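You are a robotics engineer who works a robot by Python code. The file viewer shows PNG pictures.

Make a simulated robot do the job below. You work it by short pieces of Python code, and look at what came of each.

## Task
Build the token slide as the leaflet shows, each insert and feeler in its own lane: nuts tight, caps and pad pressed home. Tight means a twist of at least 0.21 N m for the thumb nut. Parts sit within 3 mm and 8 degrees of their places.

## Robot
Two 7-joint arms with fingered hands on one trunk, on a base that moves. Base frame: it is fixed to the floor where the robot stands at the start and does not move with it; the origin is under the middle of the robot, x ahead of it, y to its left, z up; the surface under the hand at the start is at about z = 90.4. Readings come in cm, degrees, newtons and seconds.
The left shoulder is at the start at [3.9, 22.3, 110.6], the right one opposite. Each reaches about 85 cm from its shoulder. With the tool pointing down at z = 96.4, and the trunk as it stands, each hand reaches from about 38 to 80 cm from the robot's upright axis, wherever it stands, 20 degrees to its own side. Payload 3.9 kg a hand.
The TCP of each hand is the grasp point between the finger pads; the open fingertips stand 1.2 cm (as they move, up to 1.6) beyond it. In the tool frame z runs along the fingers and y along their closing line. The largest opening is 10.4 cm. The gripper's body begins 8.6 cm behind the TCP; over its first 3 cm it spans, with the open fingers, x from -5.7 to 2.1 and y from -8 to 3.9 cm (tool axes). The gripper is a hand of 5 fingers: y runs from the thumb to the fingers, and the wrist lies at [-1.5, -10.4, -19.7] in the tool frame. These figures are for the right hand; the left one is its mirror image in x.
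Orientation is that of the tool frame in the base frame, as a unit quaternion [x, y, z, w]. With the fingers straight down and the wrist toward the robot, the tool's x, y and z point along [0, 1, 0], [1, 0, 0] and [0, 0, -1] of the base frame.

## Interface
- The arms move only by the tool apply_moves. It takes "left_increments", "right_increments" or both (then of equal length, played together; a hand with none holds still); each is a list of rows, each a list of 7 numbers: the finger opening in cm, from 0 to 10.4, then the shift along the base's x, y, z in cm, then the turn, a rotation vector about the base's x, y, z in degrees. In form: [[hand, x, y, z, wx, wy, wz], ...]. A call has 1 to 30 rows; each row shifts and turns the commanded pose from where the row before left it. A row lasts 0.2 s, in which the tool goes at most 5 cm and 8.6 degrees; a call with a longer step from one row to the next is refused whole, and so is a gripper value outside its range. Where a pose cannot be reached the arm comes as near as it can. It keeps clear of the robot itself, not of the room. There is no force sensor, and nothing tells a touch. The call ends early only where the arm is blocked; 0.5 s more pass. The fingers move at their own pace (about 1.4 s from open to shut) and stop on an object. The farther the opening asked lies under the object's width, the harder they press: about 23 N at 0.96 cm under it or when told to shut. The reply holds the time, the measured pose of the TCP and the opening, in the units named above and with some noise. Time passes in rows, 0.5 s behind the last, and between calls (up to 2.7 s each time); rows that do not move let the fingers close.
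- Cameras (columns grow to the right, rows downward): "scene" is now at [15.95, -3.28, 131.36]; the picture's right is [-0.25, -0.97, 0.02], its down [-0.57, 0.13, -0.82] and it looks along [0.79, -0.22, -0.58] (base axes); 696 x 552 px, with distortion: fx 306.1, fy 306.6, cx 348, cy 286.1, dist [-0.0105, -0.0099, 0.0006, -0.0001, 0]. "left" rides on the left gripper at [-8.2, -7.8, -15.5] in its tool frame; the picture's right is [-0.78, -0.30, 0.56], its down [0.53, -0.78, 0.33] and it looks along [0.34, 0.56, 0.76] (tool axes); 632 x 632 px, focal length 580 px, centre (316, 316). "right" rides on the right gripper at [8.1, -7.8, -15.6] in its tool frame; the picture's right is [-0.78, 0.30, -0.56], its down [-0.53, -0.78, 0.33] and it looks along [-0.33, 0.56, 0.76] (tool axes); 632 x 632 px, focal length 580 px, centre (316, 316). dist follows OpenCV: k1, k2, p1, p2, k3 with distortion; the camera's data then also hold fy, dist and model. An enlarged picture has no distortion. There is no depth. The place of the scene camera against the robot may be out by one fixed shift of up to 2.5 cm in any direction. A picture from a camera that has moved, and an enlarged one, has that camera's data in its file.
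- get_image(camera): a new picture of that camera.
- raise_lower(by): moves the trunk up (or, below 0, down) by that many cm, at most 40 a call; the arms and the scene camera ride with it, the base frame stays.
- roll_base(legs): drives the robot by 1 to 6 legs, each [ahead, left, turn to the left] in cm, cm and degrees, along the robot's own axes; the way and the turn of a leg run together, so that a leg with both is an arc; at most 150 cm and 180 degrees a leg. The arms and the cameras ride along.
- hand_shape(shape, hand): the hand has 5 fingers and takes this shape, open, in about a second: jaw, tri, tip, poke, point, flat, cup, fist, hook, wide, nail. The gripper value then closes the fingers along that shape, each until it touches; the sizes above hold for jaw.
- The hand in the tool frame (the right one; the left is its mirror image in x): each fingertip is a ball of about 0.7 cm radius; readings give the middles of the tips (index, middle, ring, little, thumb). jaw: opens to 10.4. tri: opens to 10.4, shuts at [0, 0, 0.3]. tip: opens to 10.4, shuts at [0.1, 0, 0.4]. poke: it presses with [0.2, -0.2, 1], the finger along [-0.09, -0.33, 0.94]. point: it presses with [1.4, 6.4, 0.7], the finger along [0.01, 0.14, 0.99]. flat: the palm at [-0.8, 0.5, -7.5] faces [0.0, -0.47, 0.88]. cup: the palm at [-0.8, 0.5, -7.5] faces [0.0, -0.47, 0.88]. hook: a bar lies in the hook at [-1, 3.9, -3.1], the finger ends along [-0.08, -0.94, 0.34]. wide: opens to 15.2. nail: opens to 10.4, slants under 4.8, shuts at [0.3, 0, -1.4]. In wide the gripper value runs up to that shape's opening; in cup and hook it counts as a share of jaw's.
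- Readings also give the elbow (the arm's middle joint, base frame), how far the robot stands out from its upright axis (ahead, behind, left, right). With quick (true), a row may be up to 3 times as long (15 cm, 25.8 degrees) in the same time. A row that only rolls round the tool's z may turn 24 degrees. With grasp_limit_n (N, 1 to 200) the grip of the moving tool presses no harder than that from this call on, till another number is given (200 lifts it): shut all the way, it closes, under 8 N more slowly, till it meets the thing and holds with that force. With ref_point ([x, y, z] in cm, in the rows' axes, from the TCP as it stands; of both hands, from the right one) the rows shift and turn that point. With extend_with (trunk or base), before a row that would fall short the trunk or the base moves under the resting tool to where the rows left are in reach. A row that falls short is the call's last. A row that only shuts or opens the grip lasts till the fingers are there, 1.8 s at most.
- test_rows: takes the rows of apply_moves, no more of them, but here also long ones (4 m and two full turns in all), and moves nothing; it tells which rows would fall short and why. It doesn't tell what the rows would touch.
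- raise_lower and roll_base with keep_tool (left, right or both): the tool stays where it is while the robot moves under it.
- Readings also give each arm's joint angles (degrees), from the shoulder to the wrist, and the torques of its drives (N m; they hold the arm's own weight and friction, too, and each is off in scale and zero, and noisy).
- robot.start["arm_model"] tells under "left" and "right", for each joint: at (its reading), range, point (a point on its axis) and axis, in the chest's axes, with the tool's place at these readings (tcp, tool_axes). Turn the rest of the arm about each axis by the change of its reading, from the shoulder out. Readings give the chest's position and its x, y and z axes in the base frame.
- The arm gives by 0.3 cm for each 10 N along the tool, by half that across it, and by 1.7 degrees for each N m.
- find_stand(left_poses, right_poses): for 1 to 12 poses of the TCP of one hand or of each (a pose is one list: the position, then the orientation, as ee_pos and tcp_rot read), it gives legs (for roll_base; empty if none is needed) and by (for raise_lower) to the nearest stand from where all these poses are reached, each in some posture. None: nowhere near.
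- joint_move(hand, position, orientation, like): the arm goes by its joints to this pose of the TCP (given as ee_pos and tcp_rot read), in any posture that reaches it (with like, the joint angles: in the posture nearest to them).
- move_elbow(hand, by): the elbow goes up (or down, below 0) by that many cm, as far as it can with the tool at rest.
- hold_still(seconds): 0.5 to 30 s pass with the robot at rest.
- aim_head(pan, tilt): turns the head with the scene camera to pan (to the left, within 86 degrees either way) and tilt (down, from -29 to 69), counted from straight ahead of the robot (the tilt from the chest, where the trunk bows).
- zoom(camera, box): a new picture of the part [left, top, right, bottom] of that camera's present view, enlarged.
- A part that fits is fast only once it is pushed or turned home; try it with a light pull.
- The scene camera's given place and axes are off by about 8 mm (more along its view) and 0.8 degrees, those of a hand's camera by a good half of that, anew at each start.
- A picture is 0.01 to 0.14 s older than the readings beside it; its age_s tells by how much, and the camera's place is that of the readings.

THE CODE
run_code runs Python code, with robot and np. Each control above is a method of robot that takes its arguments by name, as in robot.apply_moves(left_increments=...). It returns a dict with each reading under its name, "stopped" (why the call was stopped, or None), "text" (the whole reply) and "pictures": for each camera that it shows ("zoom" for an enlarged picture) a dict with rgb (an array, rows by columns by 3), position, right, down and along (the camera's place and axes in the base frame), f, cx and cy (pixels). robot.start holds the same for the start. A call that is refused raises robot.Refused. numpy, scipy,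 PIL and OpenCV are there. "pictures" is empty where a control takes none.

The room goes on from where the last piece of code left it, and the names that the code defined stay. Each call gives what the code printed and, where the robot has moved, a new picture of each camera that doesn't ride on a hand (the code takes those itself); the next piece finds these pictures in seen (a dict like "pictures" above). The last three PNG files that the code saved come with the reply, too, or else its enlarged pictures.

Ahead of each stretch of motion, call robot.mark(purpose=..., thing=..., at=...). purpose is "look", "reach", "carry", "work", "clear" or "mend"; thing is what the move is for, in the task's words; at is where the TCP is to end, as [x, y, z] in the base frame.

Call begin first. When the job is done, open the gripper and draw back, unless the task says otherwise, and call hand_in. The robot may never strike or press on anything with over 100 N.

Request:
begin()

```text
The code runs in /workdir/runs/start0.
clock: 0.0
left_ee_pos: [50.43, -1.62, 120.38]
left_tcp_rot: [0.707, 0.707, -0.002, -0.001]
left_grip_width: 10.38
left_shape: jaw
left_fingertips: [[-0.63, 5.82, 0.3], [1.03, 5.89, 0.37], [2.83, 5.96, 0.06], [4.28, 5.71, -1.94], [-0.05, -5.91, 0.21]]
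left_joint angles: [119.7, 8.1, -65.9, 77.4, 71.7, -108.1, 63.6]
left_joint torques: [16.36, 2.33, 6.3, -0.3, -0.61, 0.38, 0.11]
left_elbow: [33.48, 25.25, 124.75]
right_ee_pos: [38.52, -35.45, 124.27]
right_tcp_rot: [0.707, 0.708, -0.001, -0.001]
right_grip_width: 10.35
right_shape: jaw
right_fingertips: [[0.61, 5.72, 0.36], [-1.12, 5.91, 0.44], [-2.83, 5.94, 0.03], [-4.3, 5.65, -1.84], [-0.02, -5.83, 0.2]]
right_joint angles: [127.0, 63.8, -59.7, 99.6, -88.3, 115.2, -144.6]
right_joint torques: [9.17, -3.33, 4.0, -1.13, -0.32, -0.49, 0.0]
right_elbow: [17.19, -50.71, 119.92]
trunk travel left (down, up): [-22.5, 16.6]
robot x, y, heading: [0.1, -0.11, -0.1]
stands out: [58.0, 40.5, 32.4, 58.6]
chest position: [0.05, -0.18, 110.97]
chest axes: [[0.9948, 0.0002, -0.1014], [0.0, 1.0, 0.0018], [0.1014, -0.0018, 0.9948]]
head pan, tilt: [-14.5, 29.7]
at 0 s; pictures: scene
```

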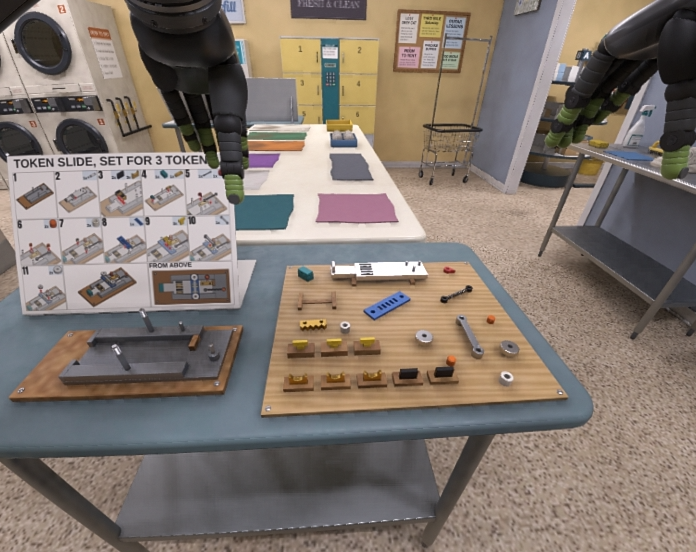

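```python
import numpy as np, cv2
from PIL import Image
print(robot.start.keys())
print({k:v for k,v in robot.start['pictures']['scene'].items() if k!='rgb'})
def zm(cam,box,name):
    r=robot.zoom(camera=cam,box=box)
    p=r['pictures']['zoom']
    Image.fromarray(p['rgb']).save(name)
    print(name,p['rgb'].shape,{k:v for k,v in p.items() if k!='rgb'})
    return p
z1=zm('scene',[0,145,250,325],'z1.png')
z2=zm('scene',[0,290,260,410],'z2.png')
z3=zm('scene',[255,245,575,425],'z3.png')
print(robot.start['arm_model'])
```

```text
dict_keys(['stopped', 'text', 'clock', 'left_ee_pos', 'left_tcp_rot', 'left_grip_width', 'left_shape', 'left_fingertips', 'left_joint angles', 'left_joint torques', 'left_elbow', 'right_ee_pos', 'right_tcp_rot', 'right_grip_width', 'right_shape', 'right_fingertips', 'right_joint angles', 'right_joint torques', 'right_elbow', 'trunk travel left (down, up)', 'robot x, y, heading', 'stands out', 'chest position', 'chest axes', 'head pan, tilt', 'pictures', 'arm_model'])
{'position': array([ 15.95,  -3.28, 131.36]), 'right': array([-0.2495, -0.9681,  0.0237]), 'down': array([-0.5651,  0.1257, -0.8154]), 'along': array([ 0.7864, -0.2168, -0.5784]), 'f': 306.1, 'cx': 348.0, 'cy': 286.1, 'fy': 306.6, 'dist': array([-0.0105, -0.0099,  0.0006, -0.0001,  0.    ]), 'model': 'radial', 'age_s': 0.034}
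z1.png (549, 696, 3) {'position': array([ 15.95,  -3.28, 131.36]), 'right': array([-0.2495, -0.9681,  0.0237]), 'down': array([-0.5651,  0.1257, -0.8154]), 'along': array([ 0.7864, -0.2168, -0.5784]), 'f': 800.5, 'cx': 952.5, 'cy': 415.5, 'age_s': 0.034}
z2.png (549, 696, 3) {'position': array([ 15.95,  -3.28, 131.36]), 'right': array([-0.2495, -0.9681,  0.0237]), 'down': array([-0.5651,  0.1257, -0.8154]), 'along': array([ 0.7864, -0.2168, -0.5784]), 'f': 775.9, 'cx': 919.2, 'cy': 106.6, 'age_s': 0.034}
z3.png (549, 696, 3) {'position': array([ 15.95,  -3.28, 131.36]), 'right': array([-0.2495, -0.9681,  0.0237]), 'down': array([-0.5651,  0.1257, -0.8154]), 'along': array([ 0.7864, -0.2168, -0.5784]), 'f': 658.6, 'cx': 200.6, 'cy': 168.2, 'age_s': 0.034}
{'left': {'at': [119.67, 8.12, -65.93, 77.38, 71.71, -108.06, 63.65], 'range': [[-66.0, 170.0], [-23.0, 147.0], [-147.0, 147.0], [2.0, 144.0], [-164.0, 164.0], [-115.0, 115.0], [-172.0, 172.0]], 'point': [[3.86, 15.55, 0.02], [3.86, 22.5, 0.01], [12.31, 23.9, 4.84], [31.84, 25.35, 16.93], [34.51, 17.79, 22.71], [36.56, 0.3, 33.34], [40.3, 0.29, 29.3]], 'axis': [[-0.0002, -1.0, 0.0018], [-0.4962, 0.0016, 0.8682], [-0.8596, -0.1419, -0.4909], [0.503, -0.4052, -0.7635], [-0.0994, 0.8503, -0.5168], [-0.6573, -0.446, -0.6074], [-0.6794, 0.0018, 0.7338]], 'slides': [False, False, False, False, False, False, False], 'tcp': [48.94, -1.25, 14.77], 'tool_axes': [[-0.0005, 1.0, -0.0029], [0.9949, 0.0008, 0.1009], [0.1009, -0.0029, -0.9949]]}, 'right': {'at': [127.05, 63.8, -59.74, 99.56, -88.33, 115.24, -144.57], 'range': [[-66.0, 170.0], [-23.0, 147.0], [-147.0, 147.0], [2.0, 144.0], [-164.0, 164.0], [-115.0, 115.0], [-172.0, 172.0]], 'point': [[3.85, -15.16, 0.08], [3.85, -22.11, 0.09], [7.31, -30.92, 2.73], [16.0, -50.72, 10.61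], [19.23, -47.27, 19.29], [24.39, -36.44, 35.99], [28.13, -36.46, 31.96]], 'axis': [[-0.0002, -1.0, 0.0018], [0.6035, -0.0015, -0.7973], [0.3518, -0.8969, 0.268], [-0.8819, -0.2215, 0.4162], [0.2511, 0.5265, 0.8123], [-0.4246, 0.814, -0.3963], [0.6797, -0.0026, -0.7335]], 'slides': [False, False, False, False, False, False, False], 'tcp': [36.79, -35.0, 17.42], 'tool_axes': [[0.0007, 1.0, -0.0028], [0.9948, -0.0004, 0.1015], [0.1015, -0.0029, -0.9948]]}}
at 0 s; pictures: z1.png, z2.png, z3.png
```

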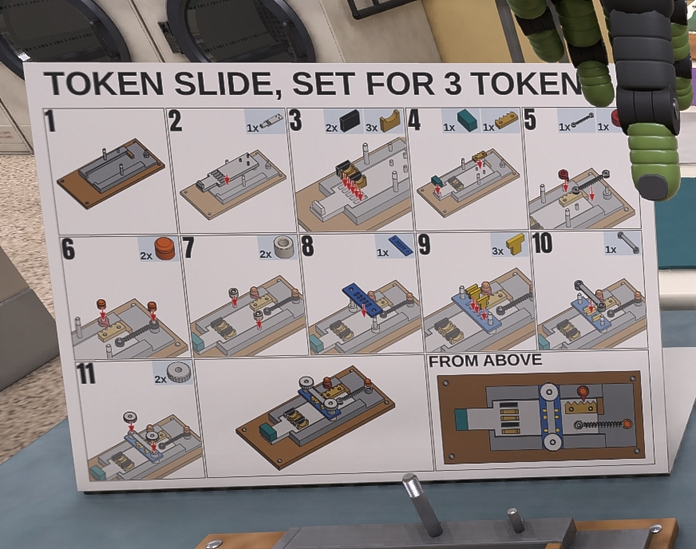

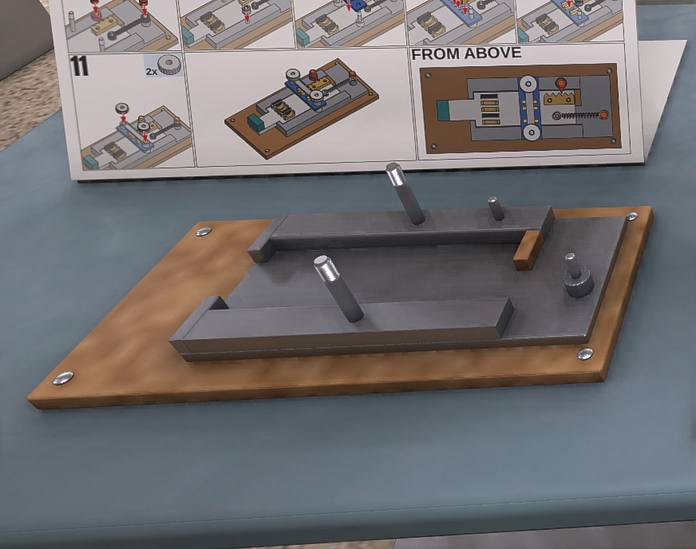

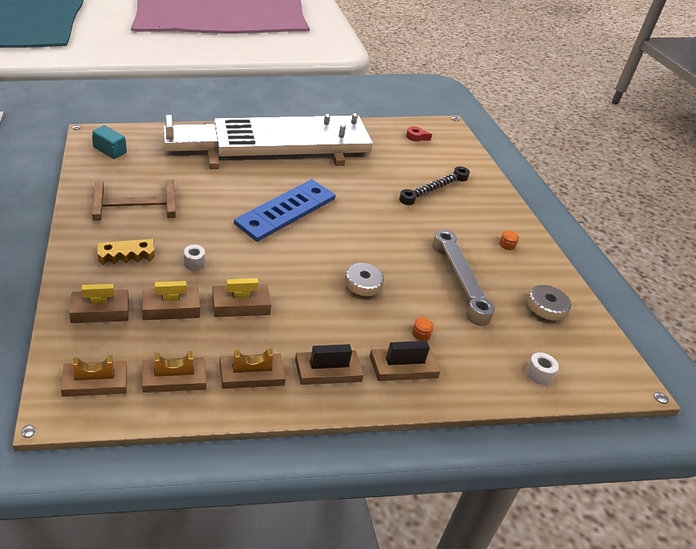

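```python
z=zm('scene',[10,165,105,240],'z1.png')
z=zm('scene',[90,165,185,240],'z2.png')
z=zm('scene',[150,165,245,240],'z3.png')
```

```text
z1.png (549, 696, 3) {'position': array([ 15.95,  -3.28, 131.36]), 'right': array([-0.2495, -0.9681,  0.0237]), 'down': array([-0.5651,  0.1257, -0.8154]), 'along': array([ 0.7864, -0.2168, -0.5784]), 'f': 2020.3, 'cx': 2318.2, 'cy': 844.3, 'age_s': 0.034}
z2.png (549, 696, 3) {'position': array([ 15.95,  -3.28, 131.36]), 'right': array([-0.2495, -0.9681,  0.0237]), 'down': array([-0.5651,  0.1257, -0.8154]), 'along': array([ 0.7864, -0.2168, -0.5784]), 'f': 2153.0, 'cx': 1847.7, 'cy': 870.9, 'age_s': 0.034}
z3.png (549, 696, 3) {'position': array([ 15.95,  -3.28, 131.36]), 'right': array([-0.2495, -0.9681,  0.0237]), 'down': array([-0.5651,  0.1257, -0.8154]), 'along': array([ 0.7864, -0.2168, -0.5784]), 'f': 2202.5, 'cx': 1438.7, 'cy': 880.3, 'age_s': 0.034}
at 0 s; pictures: z1.png, z2.png, z3.png
```

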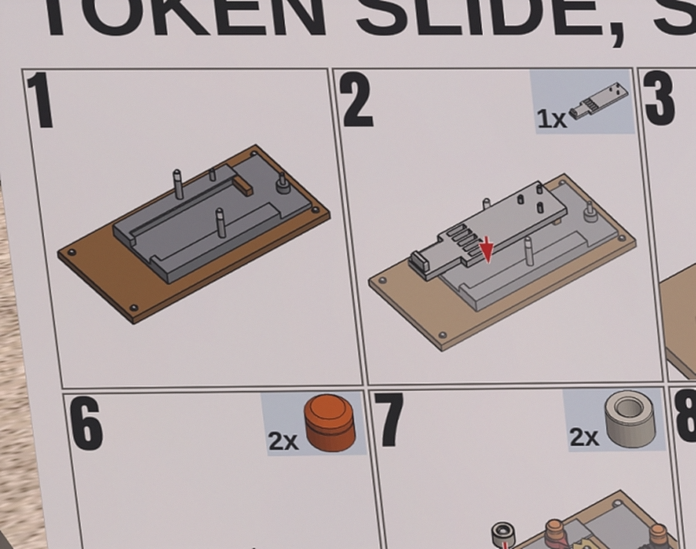

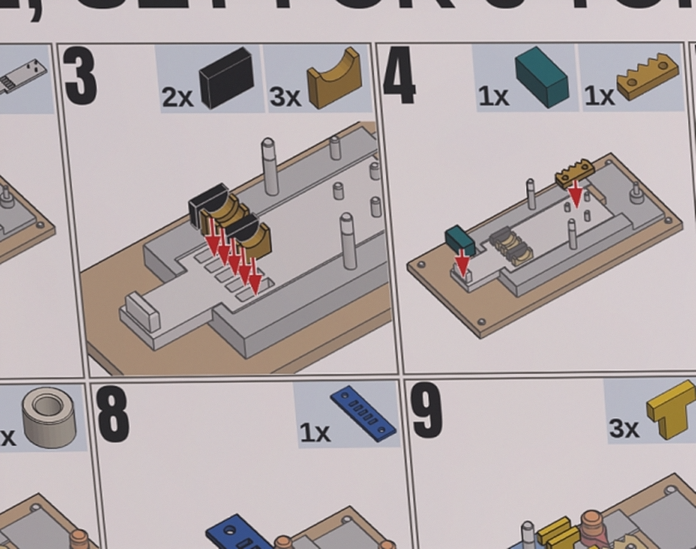

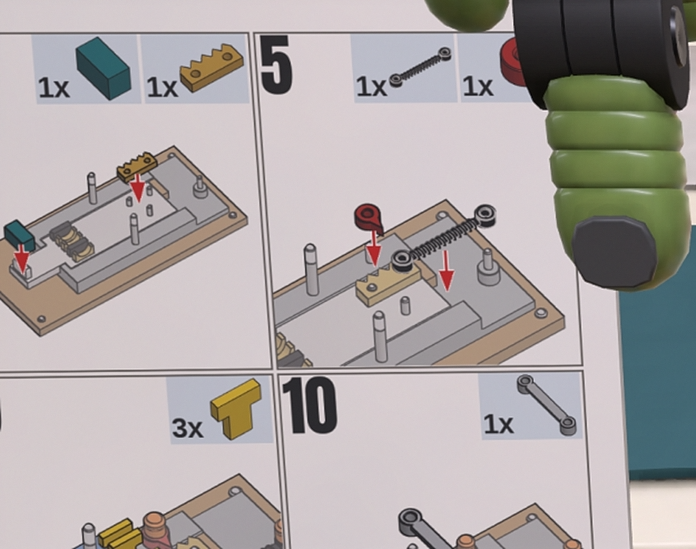

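```python
z=zm('scene',[10,212,115,312],'z1.png')
z=zm('scene',[100,205,235,270],'z2.png')
z=zm('scene',[145,255,240,315],'z3.png')
```

```text
z1.png (549, 696, 3) {'position': array([ 15.95,  -3.28, 131.36]), 'right': array([-0.2495, -0.9681,  0.0237]), 'down': array([-0.5651,  0.1257, -0.8154]), 'along': array([ 0.7864, -0.2168, -0.5784]), 'f': 1628.4, 'cx': 1903.2, 'cy': 408.3, 'age_s': 0.034}
z2.png (549, 696, 3) {'position': array([ 15.95,  -3.28, 131.36]), 'right': array([-0.2495, -0.9681,  0.0237]), 'down': array([-0.5651,  0.1257, -0.8154]), 'along': array([ 0.7864, -0.2168, -0.5784]), 'f': 1541.3, 'cx': 1265.7, 'cy': 522.2, 'age_s': 0.034}
z3.png (549, 696, 3) {'position': array([ 15.95,  -3.28, 131.36]), 'right': array([-0.2495, -0.9681,  0.0237]), 'down': array([-0.5651,  0.1257, -0.8154]), 'along': array([ 0.7864, -0.2168, -0.5784]), 'f': 2213.2, 'cx': 1477.8, 'cy': 283.2, 'age_s': 0.034}
at 0 s; pictures: z1.png, z2.png, z3.png
```

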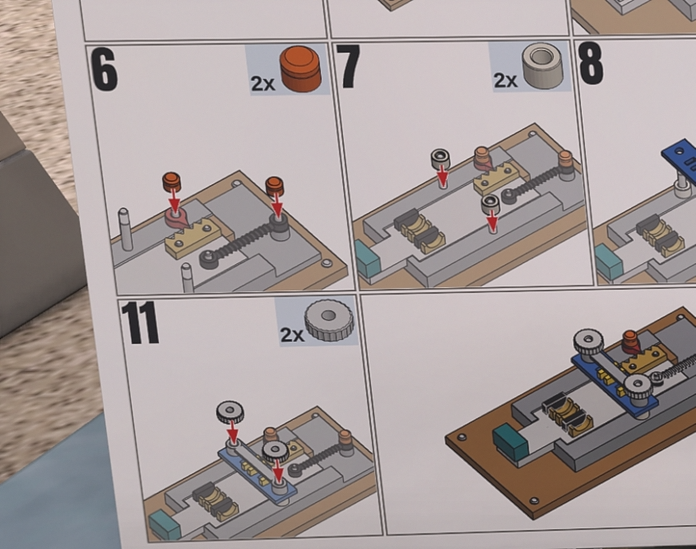

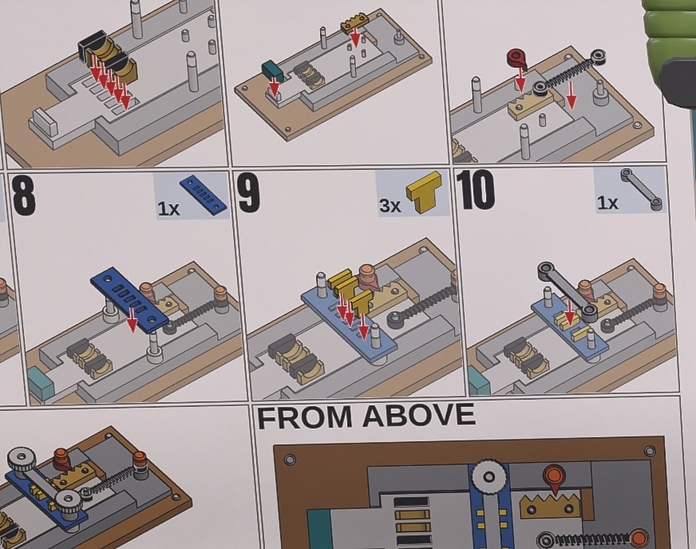

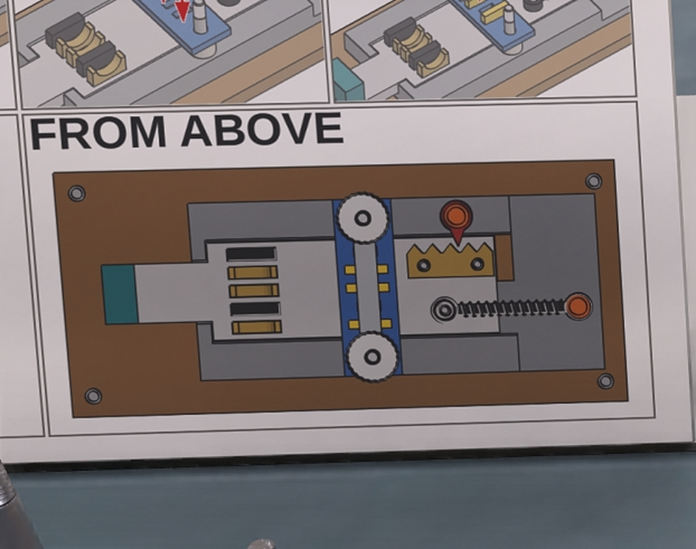

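```python
import time
z=zm('scene',[280,245,390,330],'z1.png')
z=zm('scene',[365,245,475,330],'z2.png')
z=zm('scene',[275,312,390,402],'z3.png')
```

```text
z1.png (549, 696, 3) {'position': array([ 15.95,  -3.28, 131.36]), 'right': array([-0.2495, -0.9681,  0.0237]), 'down': array([-0.5651,  0.1257, -0.8154]), 'along': array([ 0.7864, -0.2168, -0.5784]), 'f': 1935.2, 'cx': 430.0, 'cy': 265.9, 'age_s': 0.034}
z2.png (549, 696, 3) {'position': array([ 15.95,  -3.28, 131.36]), 'right': array([-0.2495, -0.9681,  0.0237]), 'down': array([-0.5651,  0.1257, -0.8154]), 'along': array([ 0.7864, -0.2168, -0.5784]), 'f': 1930.3, 'cx': -107.2, 'cy': 266.0, 'age_s': 0.034}
z3.png (549, 696, 3) {'position': array([ 15.95,  -3.28, 131.36]), 'right': array([-0.2495, -0.9681,  0.0237]), 'down': array([-0.5651,  0.1257, -0.8154]), 'along': array([ 0.7864, -0.2168, -0.5784]), 'f': 1849.3, 'cx': 441.8, 'cy': -154.0, 'age_s': 0.034}
at 0 s; pictures: z1.png, z2.png, z3.png
```

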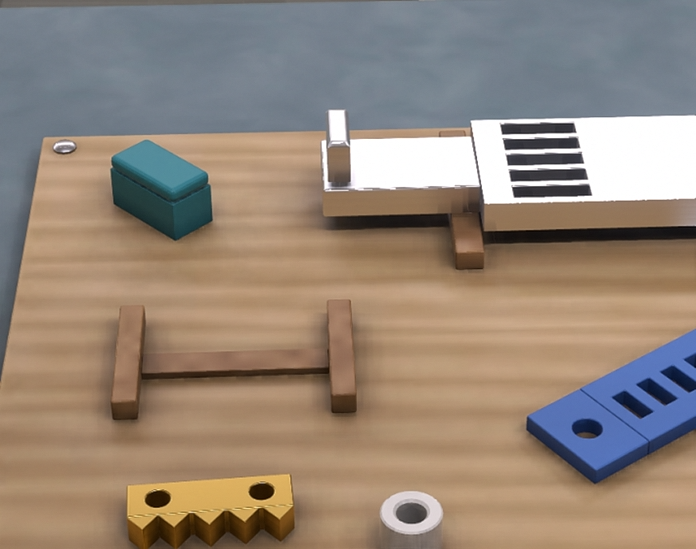

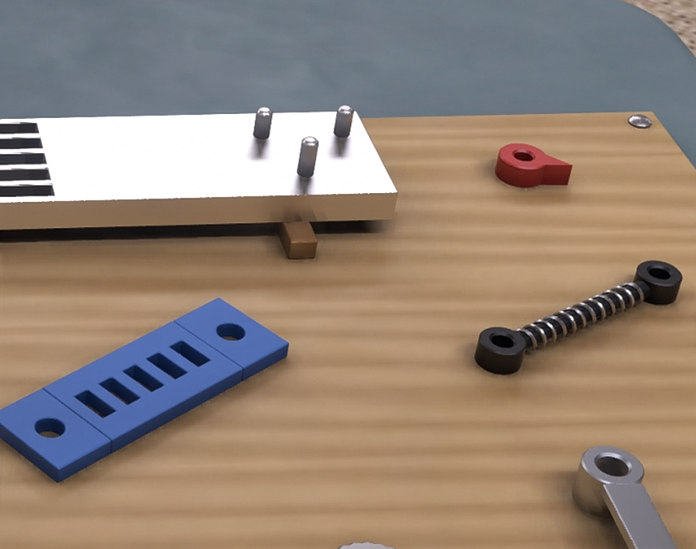

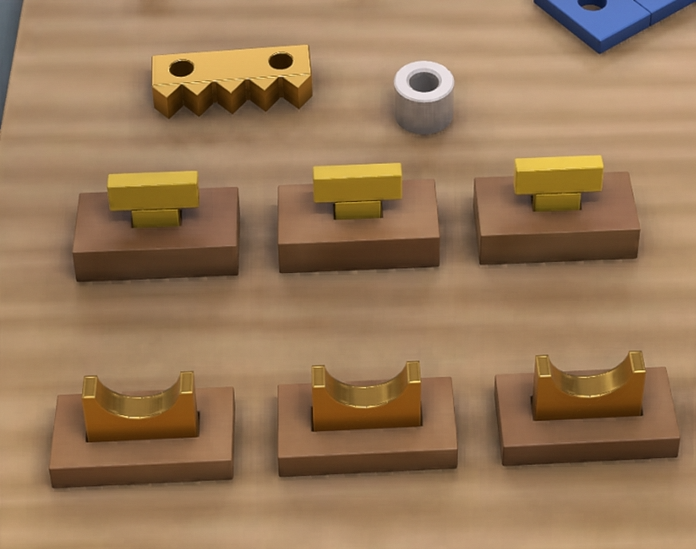

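```python
z=zm('scene',[405,300,530,400],'z1.png')
z=zm('scene',[125,295,245,400],'z2.png')
z=zm('scene',[40,300,160,400],'z3.png')
```

```text
z1.png (549, 696, 3) {'position': array([ 15.95,  -3.28, 131.36]), 'right': array([-0.2495, -0.9681,  0.0237]), 'down': array([-0.5651,  0.1257, -0.8154]), 'along': array([ 0.7864, -0.2168, -0.5784]), 'f': 1670.5, 'cx': -308.1, 'cy': -75.6, 'age_s': 0.034}
z2.png (549, 696, 3) {'position': array([ 15.95,  -3.28, 131.36]), 'right': array([-0.2495, -0.9681,  0.0237]), 'down': array([-0.5651,  0.1257, -0.8154]), 'along': array([ 0.7864, -0.2168, -0.5784]), 'f': 1584.3, 'cx': 1198.5, 'cy': -45.8, 'age_s': 0.034}
z3.png (549, 696, 3) {'position': array([ 15.95,  -3.28, 131.36]), 'right': array([-0.2495, -0.9681,  0.0237]), 'down': array([-0.5651,  0.1257, -0.8154]), 'along': array([ 0.7864, -0.2168, -0.5784]), 'f': 1637.3, 'cx': 1699.7, 'cy': -74.6, 'age_s': 0.034}
at 0 s; pictures: z1.png, z2.png, z3.png
```

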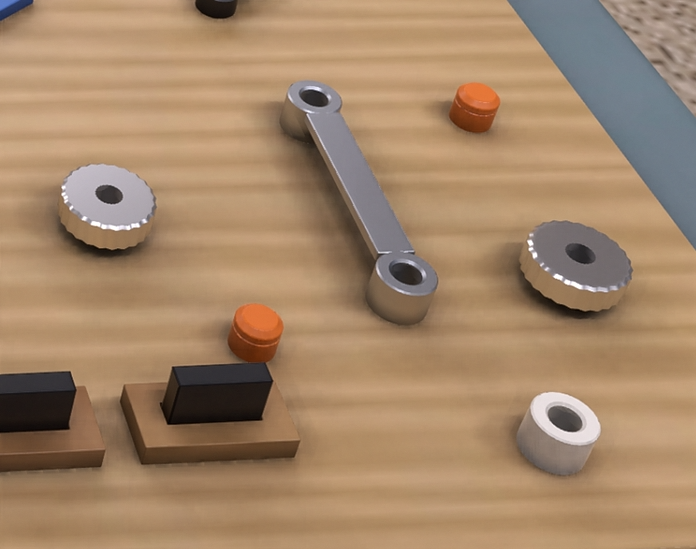

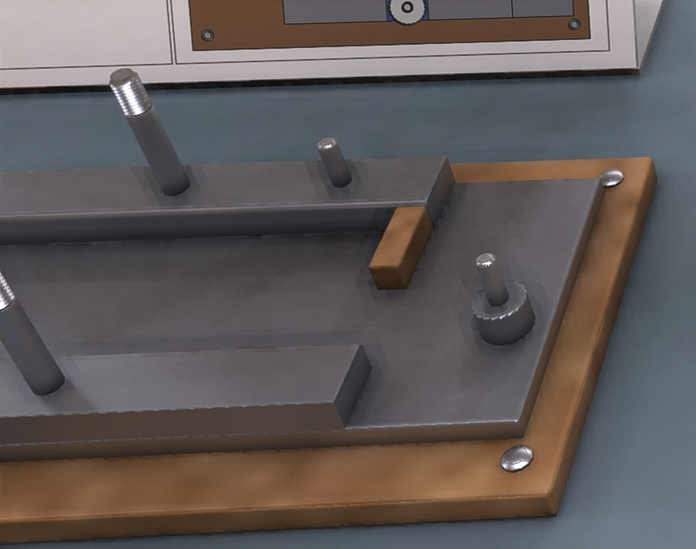

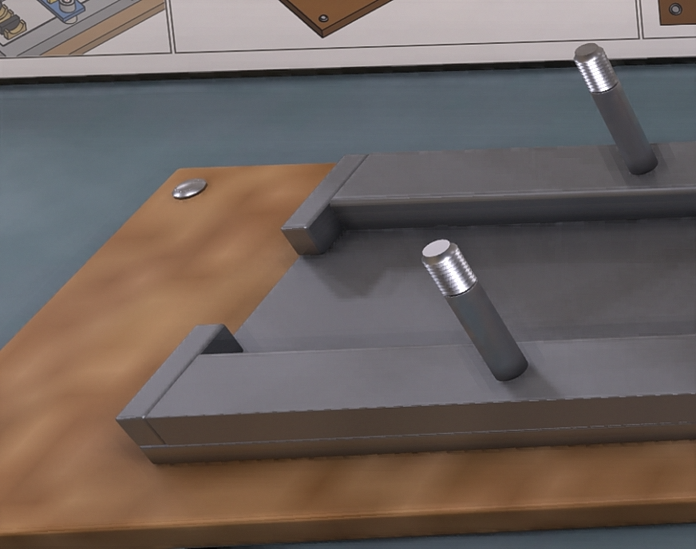

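```python
import pickle, os
os.makedirs('pics',exist_ok=True)
PICS={}
def snap(cam,name=None,box=None,save=True):
    r=robot.get_image(camera=cam) if box is None else robot.zoom(camera=cam,box=box)
    p=dict(r['pictures'][cam if box is None else 'zoom'])
    p['cam']=cam
    p['rd']={k:v for k,v in r.items() if k not in('pictures','text')}
    if name:
        PICS[name]=p
        pickle.dump(p,open('pics/%s.pkl'%name,'wb'))
        if save: Image.fromarray(p['rgb']).save(name+'.png')
    return p
pl=snap('left','L0'); pr=snap('right','R0'); ps=snap('scene','S0')
for p in (pl,pr): print({k:v for k,v in p.items() if k!='rgb'})
```

```text
{'position': array([ 42.53,  -9.93, 135.91]), 'right': array([-0.2959, -0.7763, -0.5566]), 'down': array([-0.7782,  0.5338, -0.3308]), 'along': array([ 0.5539,  0.3353, -0.762 ]), 'f': 580.1, 'cx': 316.0, 'cy': 316.0, 'age_s': 0.042, 'cam': 'left', 'rd': {'stopped': None, 'taken': ''}}
{'position': array([ 30.92, -27.26, 139.9 ]), 'right': array([ 0.2949, -0.777 ,  0.5561]), 'down': array([-0.7775, -0.5334, -0.3331]), 'along': array([ 0.5555, -0.3341, -0.7614]), 'f': 580.1, 'cx': 316.0, 'cy': 316.0, 'age_s': 0.039, 'cam': 'right', 'rd': {'stopped': None, 'taken': ''}}
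at 0 s; pictures: L0.png, R0.png, S0.png
```

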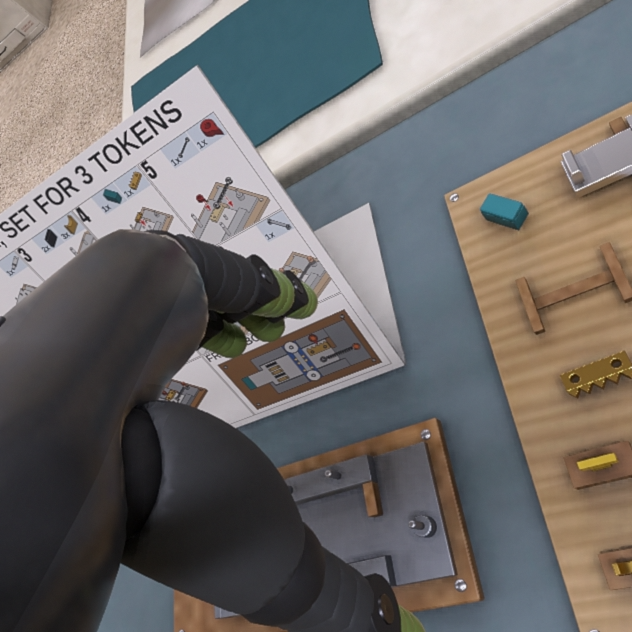

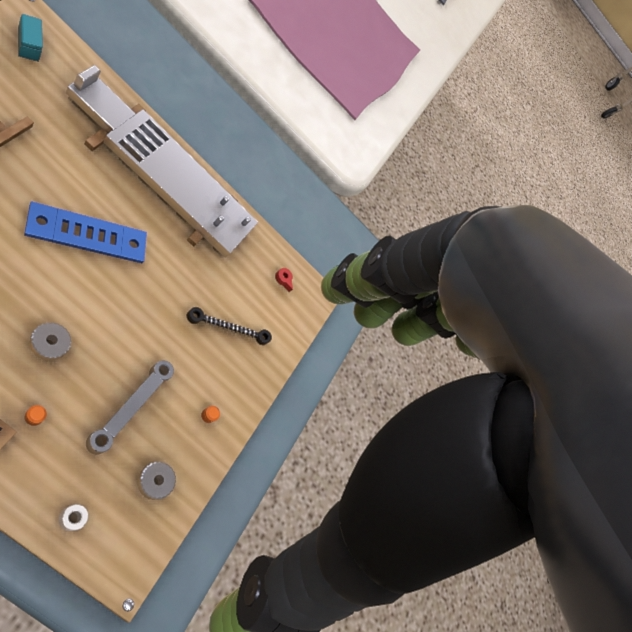

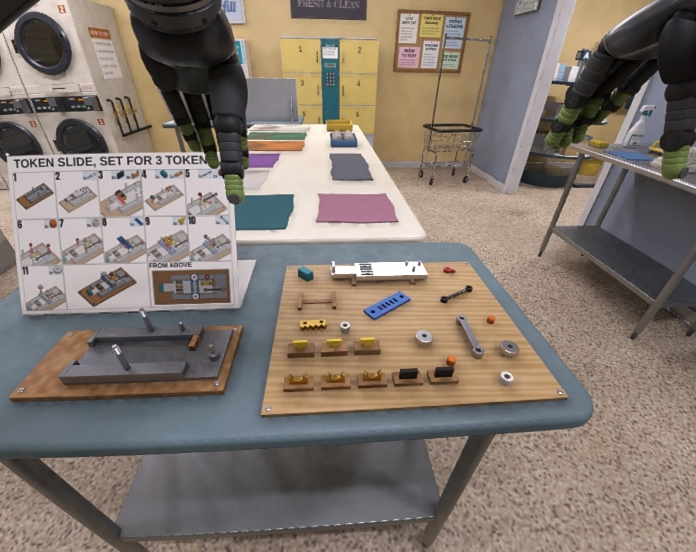

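```python
from scipy.spatial.transform import Rotation as Rot
from scipy.optimize import least_squares
def camR(p):
    M=np.array([p['right'],p['down'],p['along']],float)
    u,s,vt=np.linalg.svd(M); return u@vt
def Kd(p):
    K=np.array([[p['f'],0,p['cx']],[0,p.get('fy',p['f']),p['cy']],[0,0,1.]])
    d=np.array(p['dist'],float) if 'dist' in p else None
    return K,d
def ray(p,uv):
    K,d=Kd(p)
    n=cv2.undistortPoints(np.array([[uv]],float),K,d)[0,0]
    v=camR(p).T@np.array([n[0],n[1],1.]); return np.array(p['position'],float),v/np.linalg.norm(v)
def atz(p,uv,z):
    o,v=ray(p,uv); return o+v*(z-o[2])/v[2]
def proj(p,X):
    X=np.atleast_2d(np.array(X,float)); K,d=Kd(p)
    c=(X-np.array(p['position']))@camR(p).T
    uv,_=cv2.projectPoints(c.reshape(-1,1,3),np.zeros(3),np.zeros(3),K,d if d is not None else np.zeros(5))
    return uv.reshape(-1,2).squeeze()
def tri(obs):
    A=np.zeros((3,3));b=np.zeros(3);rs=[ray(p,uv) for p,uv in obs]
    for o,v in rs:
        M=np.eye(3)-np.outer(v,v);A+=M;b+=M@o
    X=np.linalg.solve(A,b)
    return X,[round(float(np.linalg.norm(np.cross(X-o,v))),3) for o,v in rs]
np.set_printoptions(precision=3,suppress=True,linewidth=150)
print('screw FL',tri([(ps,(291.5,268.5)),(pl,(454.5,197.5))]), tri([(pl,(454.5,197.5)),(pr,(32,0))]))
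print('screw NR',tri([(ps,(562,394)),(pr,(128,605))]))
print('base scr FR',tri([(ps,(236,328)),(pl,(425.5,434.5))]))
print('base scr NR',tri([(ps,(219.5,382)),(pl,(460,585.5))]))
print('spacer',tri([(ps,(507,376)),(pr,(74,517))]))
print('pawl',tri([(ps,(447.5,269.5)),(pr,(284,275))]))
for n,uv in dict(bFL=(290,265),bNL=(261,414),bNR=(568,398),bFR=(469,262.5),aNL=(11,397),aNR=(226,390),aFR=(243,325),aFL=(70,331)).items(): print(n,atz(ps,uv,91.4))
```

```text
screw FL (array([74.712, -7.125, 94.741]), [0.784, 0.784]) (array([77.762, -7.951, 91.352]), [0.562, 0.562])
screw NR (array([ 34.163, -41.838,  93.144]), [0.211, 0.211])
base scr FR (array([57.727,  4.085, 94.548]), [0.803, 0.803])
base scr NR (array([47.372,  6.297, 93.91 ]), [0.625, 0.625])
spacer (array([ 38.02 , -34.987,  94.365]), [0.486, 0.486])
pawl (array([ 67.444, -42.011,  93.77 ]), [0.899, 0.899])
bFL [82.149 -6.463 91.4  ]
bNL [42.753  1.537 91.4  ]
bNR [ 34.347 -43.811  91.4  ]
bFR [ 73.689 -51.451  91.4  ]
aNL [53.687 37.742 91.4  ]
aNR [48.019  6.557 91.4  ]
aFR [62.295  4.344 91.4  ]
aFL [67.637 35.26  91.4  ]
at 0 s; pictures: none, as the robot has not moved
```

```python
for i in range(4):
    p=snap('right'); print(p['position'],p['right'],p['down'],p['along'],p['age_s'])
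r=robot.get_image(camera='right'); print(r['text'])
z=snap('right','a',box=[60,60,166,166]); print(z['rgb'].shape,z['f'],z['cx'],z['cy'])
z=snap('right','b',box=[170,170,276,276]); print(z['rgb'].shape,z['f'],z['cx'],z['cy'])
z=snap('left','c',box=[290,410,500,620]); print(z['rgb'].shape,z['f'],z['cx'],z['cy'])
print(os.cpu_count()); import importlib
for m in ['torch','mujoco','skimage','matplotlib','numba','trimesh']:
    print(m, importlib.util.find_spec(m) is not None)
```

```text
[ 30.92 -27.26 139.9 ] [ 0.295 -0.777  0.556] [-0.777 -0.533 -0.333] [ 0.555 -0.334 -0.761] 0.039
[ 30.92 -27.26 139.9 ] [ 0.295 -0.777  0.556] [-0.777 -0.533 -0.333] [ 0.555 -0.334 -0.761] 0.039
[ 30.92 -27.26 139.9 ] [ 0.295 -0.777  0.556] [-0.777 -0.533 -0.333] [ 0.555 -0.334 -0.761] 0.039
[ 30.92 -27.26 139.9 ] [ 0.295 -0.777  0.556] [-0.777 -0.533 -0.333] [ 0.555 -0.334 -0.761] 0.039
taken
(632, 632, 3) 3458.9 1526.3 1526.3
(632, 632, 3) 3458.9 870.5 870.5
(632, 632, 3) 1745.9 78.2 -282.9
2
torch False
mujoco True
skimage False
matplotlib False
numba False
trimesh False
at 0 s; pictures: a.png, b.png, c.png
```

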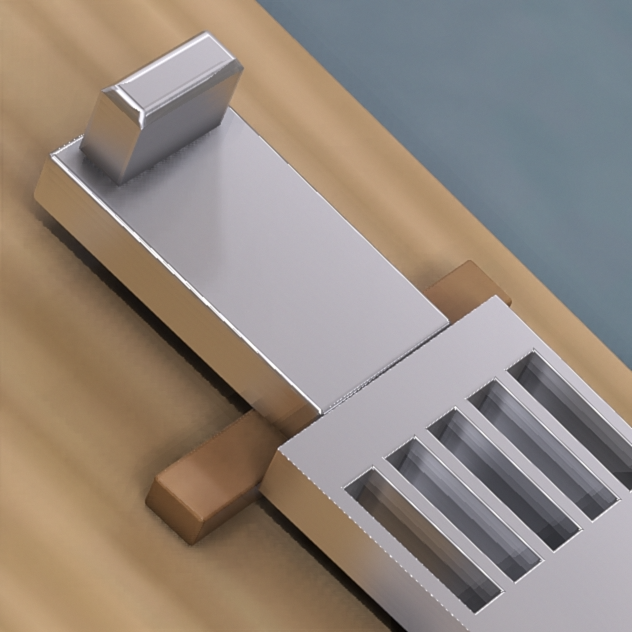

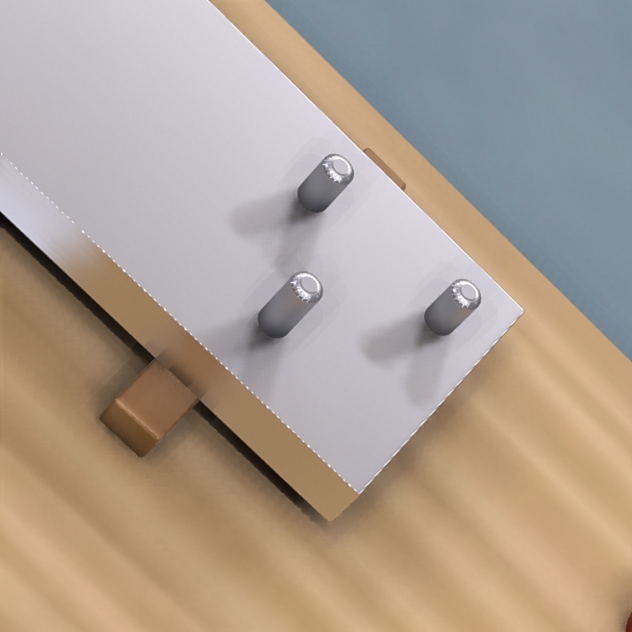

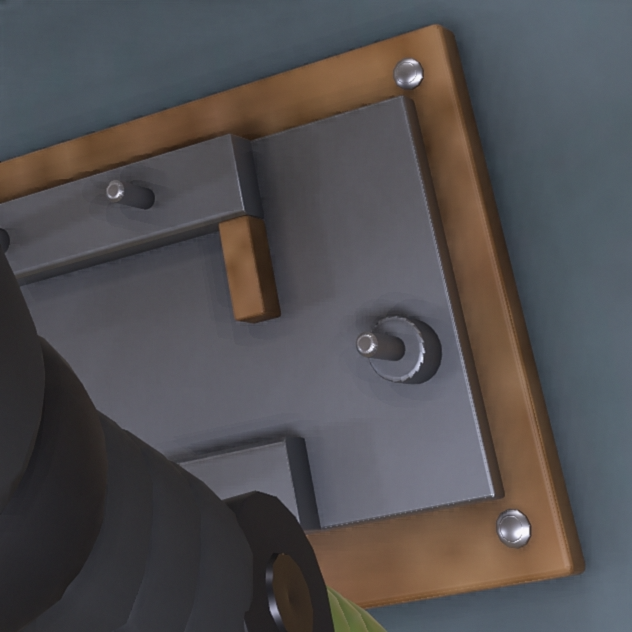

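```python
def mosaic(cam,name,k=6,box=None):
    p0=snap(cam)
    H,W=p0['rgb'].shape[:2]
    if box is None: box=[0,0,W,H]
    box=[max(0,int(box[0])),max(0,int(box[1])),min(W,int(box[2])),min(H,int(box[3]))]
    f=p0['f']*k; m=12 if cam=='scene' else 0
    cx=(p0['cx']-box[0]+m)*k; cy=(p0['cy']-box[1]+m)*k
    Wm=int((box[2]-box[0]+2*m)*k);Hm=int((box[3]-box[1]+2*m)*k)
    out=np.zeros((Hm,Wm,3),np.uint8)
    tw=int(np.ceil(W/k));th=int(np.ceil(H/k))
    def starts(a,b,t,L):
        n=max(1,int(np.ceil((b-a-4)/(t-4))))
        return [int(min(max(0,round(s)),L-t)) for s in np.linspace(a,max(a,b-t),n)]
    for y in starts(box[1],box[3],th,H):
        for x in starts(box[0],box[2],tw,W):
            z=snap(cam,box=[x,y,x+tw,y+th])
            s=f/z['f']
            # pixel-centre convention: continuous coordinate = index+0.5
            A=np.array([[s,0,cx-s*z['cx']+0.5*s-0.5],[0,s,cy-s*z['cy']+0.5*s-0.5]])
            x0=max(0,int(A[0,2])-2);y0=max(0,int(A[1,2])-2)
            x1=min(Wm,int(A[0,2]+s*z['rgb'].shape[1])+3);y1=min(Hm,int(A[1,2]+s*z['rgb'].shape[0])+3)
            if x1<=x0 or y1<=y0: continue
            A[0,2]-=x0;A[1,2]-=y0
            w=cv2.warpAffine(z['rgb'],A,(x1-x0,y1-y0),flags=cv2.INTER_CUBIC,borderMode=cv2.BORDER_REPLICATE)
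            mk=cv2.warpAffine(np.full(z['rgb'].shape[:2],255,np.uint8),A,(x1-x0,y1-y0))>250
            out[y0:y1,x0:x1][mk]=w[mk]
    p=dict(rgb=out,position=p0['position'],right=p0['right'],down=p0['down'],along=p0['along'],f=f,cx=cx-0.5,cy=cy-0.5,cam=cam,k=k,box=box,name=name)
    PICS[name]=p
    pickle.dump(p,open('pics/%s.pkl'%name,'wb'))
    return p
t=time.time()
mS0=mosaic('scene','mS0',6,[0,100,696,430]);print(time.time()-t)
mL0=mosaic('left','mL0',6,[100,0,632,632]);print(time.time()-t)
mR0=mosaic('right','mR0',6,[0,0,420,632]);print(time.time()-t)
for p in (mS0,mL0,mR0): print(p['rgb'].shape)
Image.fromarray(cv2.resize(mS0['rgb'],None,fx=1/3,fy=1/3,interpolation=cv2.INTER_AREA)).save('a.png')
```

```text
43.162604331970215
90.85577869415283
133.5907940864563
(2124, 4320, 3)
(3792, 3192, 3)
(3792, 2520, 3)
at 0 s; pictures: a.png
```

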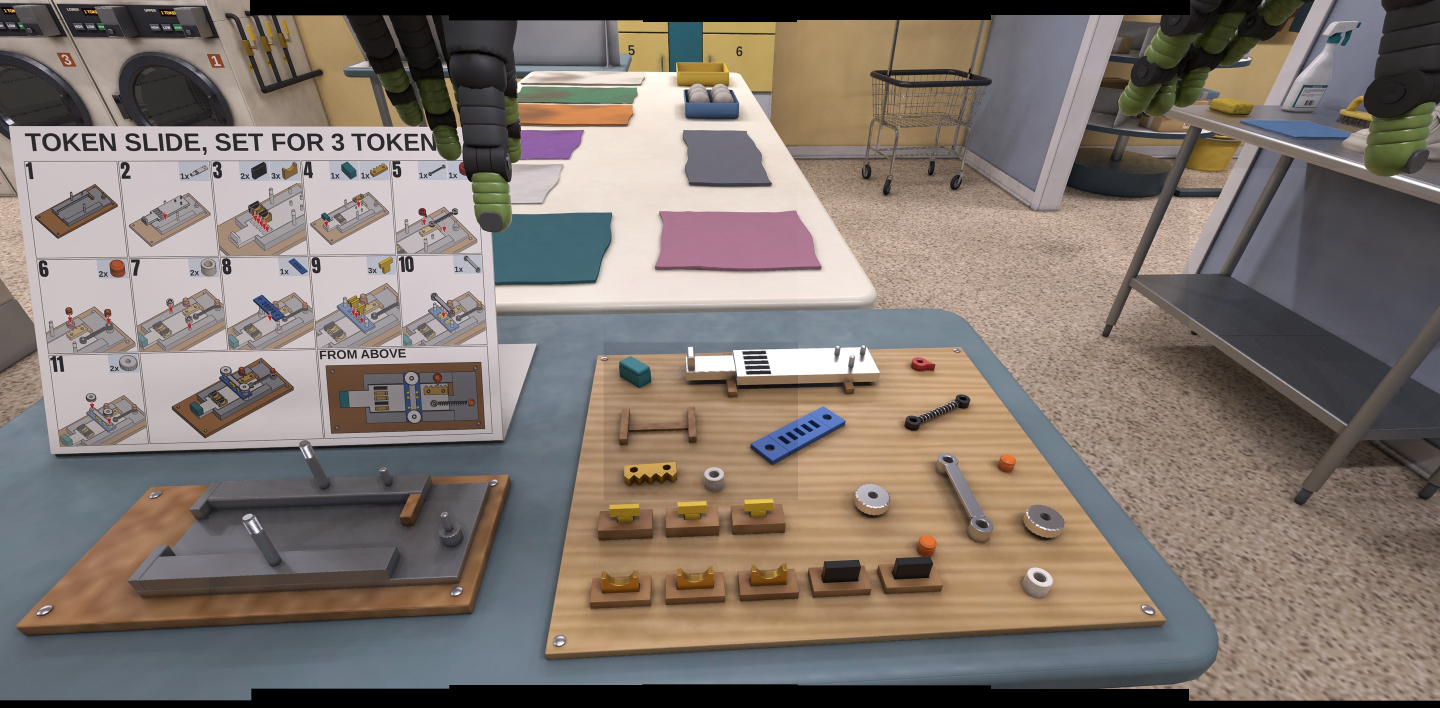

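```python
def conv(p0,p1,uv):
    o,v=ray(p0,uv); return proj(p1,np.array(p1['position'])+v*50)
def sheet(items,name,half=50,sc=2,cols=5,gamma=1.0):
    # items: (label,pic,uv)
    T=int(2*half*sc); rows=(len(items)+cols-1)//cols
    S=np.zeros((rows*T,cols*T,3),np.uint8)
    for i,(lab,p,uv) in enumerate(items):
        A=np.array([[sc,0,T/2-sc*uv[0]],[0,sc,T/2-sc*uv[1]]],float)
        w=cv2.warpAffine(p['rgb'],A,(T,T),flags=cv2.INTER_CUBIC)
        if gamma!=1: w=(255*(w/255.)**gamma).astype(np.uint8)
        c=T//2
        for d in (-1,1):
            cv2.line(w,(c+d*5,c),(c+d*14,c),(255,0,255),1);cv2.line(w,(c,c+d*5),(c,c+d*14),(255,0,255),1)
        w[c,c]=(255,0,255)
        cv2.putText(w,lab,(3,13),0,0.45,(0,0,0),3);cv2.putText(w,lab,(3,13),0,0.45,(255,255,0),1)
        w[0]=0;w[:,0]=0
        S[(i//cols)*T:(i//cols+1)*T,(i%cols)*T:(i%cols+1)*T]=w
    Image.fromarray(S).save(name)
    SHEET[name]=(items,T,sc,cols)
SHEET={}
def unsheet(name,i,xy):
    items,T,sc,cols=SHEET[name]
    lab,p,uv=items[i]
    return np.array(uv)+(np.array(xy)-np.array([(i%cols)*T+T/2,(i//cols)*T+T/2]))/sc
def crop(p,uv0,uv1,name,sc=1.0,gamma=1.0):
    A=np.array([[sc,0,-sc*uv0[0]],[0,sc,-sc*uv0[1]]],float)
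    w=cv2.warpAffine(p['rgb'],A,(int((uv1[0]-uv0[0])*sc),int((uv1[1]-uv0[1])*sc)),flags=cv2.INTER_AREA if sc<1 else cv2.INTER_CUBIC)
    if gamma!=1: w=(255*(w/255.)**gamma).astype(np.uint8)
    Image.fromarray(w).save(name)
fS=dict(scFL=(604,358),scFR=(957,350),scNL=(560,641),scNR=(1147,610),asFR=(493,483),asNR=(457,592),asFL=(155,495),asNL=(45,610),
 ppin=(383,469),spin=(444,514),spA=(1038,577),spB=(714,472),nutA=(873,495),nutB=(1045,516),barN=(982,524),barF=(948,459),eyeL=(912,420),eyeR=(963,399),pawl=(919,362),brL=(770,447),brR=(827,417),rkL=(635,469),rkR=(667,467),pin1=(837,348),pin2=(863,347),pin3=(852,357),studF=(305,443),studN=(250,518))
itS=[(k,mS0,np.array(v)*3.+1) for k,v in fS.items()]
sheet(itS,'a.png',half=40,sc=2,cols=7)
fL=dict(scFL=(454.5,197.5),asFR=(425.5,434.5),asNR=(460.5,585.5),ppin=(328,473),spin=(411.5,524.5),rkL=(575,378),rkR=(617,364),scNL=(622,630))
itL=[(k,mL0,conv(pl,mL0,v)) for k,v in fL.items()]
fR=dict(scNR=(128,605),spA=(74,517),nutA=(50,340),nutB=(157,480),barN=(99,439),barF=(164,369),eyeL=(195,315),eyeR=(264,336),pawl=(284,275),brL=(42,220),brR=(134,243),pin1=(226.5,198),pin2=(248,219),pin3=(221.5,218),scFL=(32,1))
itR=[(k,mR0,conv(pr,mR0,v)) for k,v in fR.items()]
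sheet(itL+itR,'b.png',half=50,sc=1.6,cols=7)
```

```text
at 0 s; pictures: a.png, b.png
```

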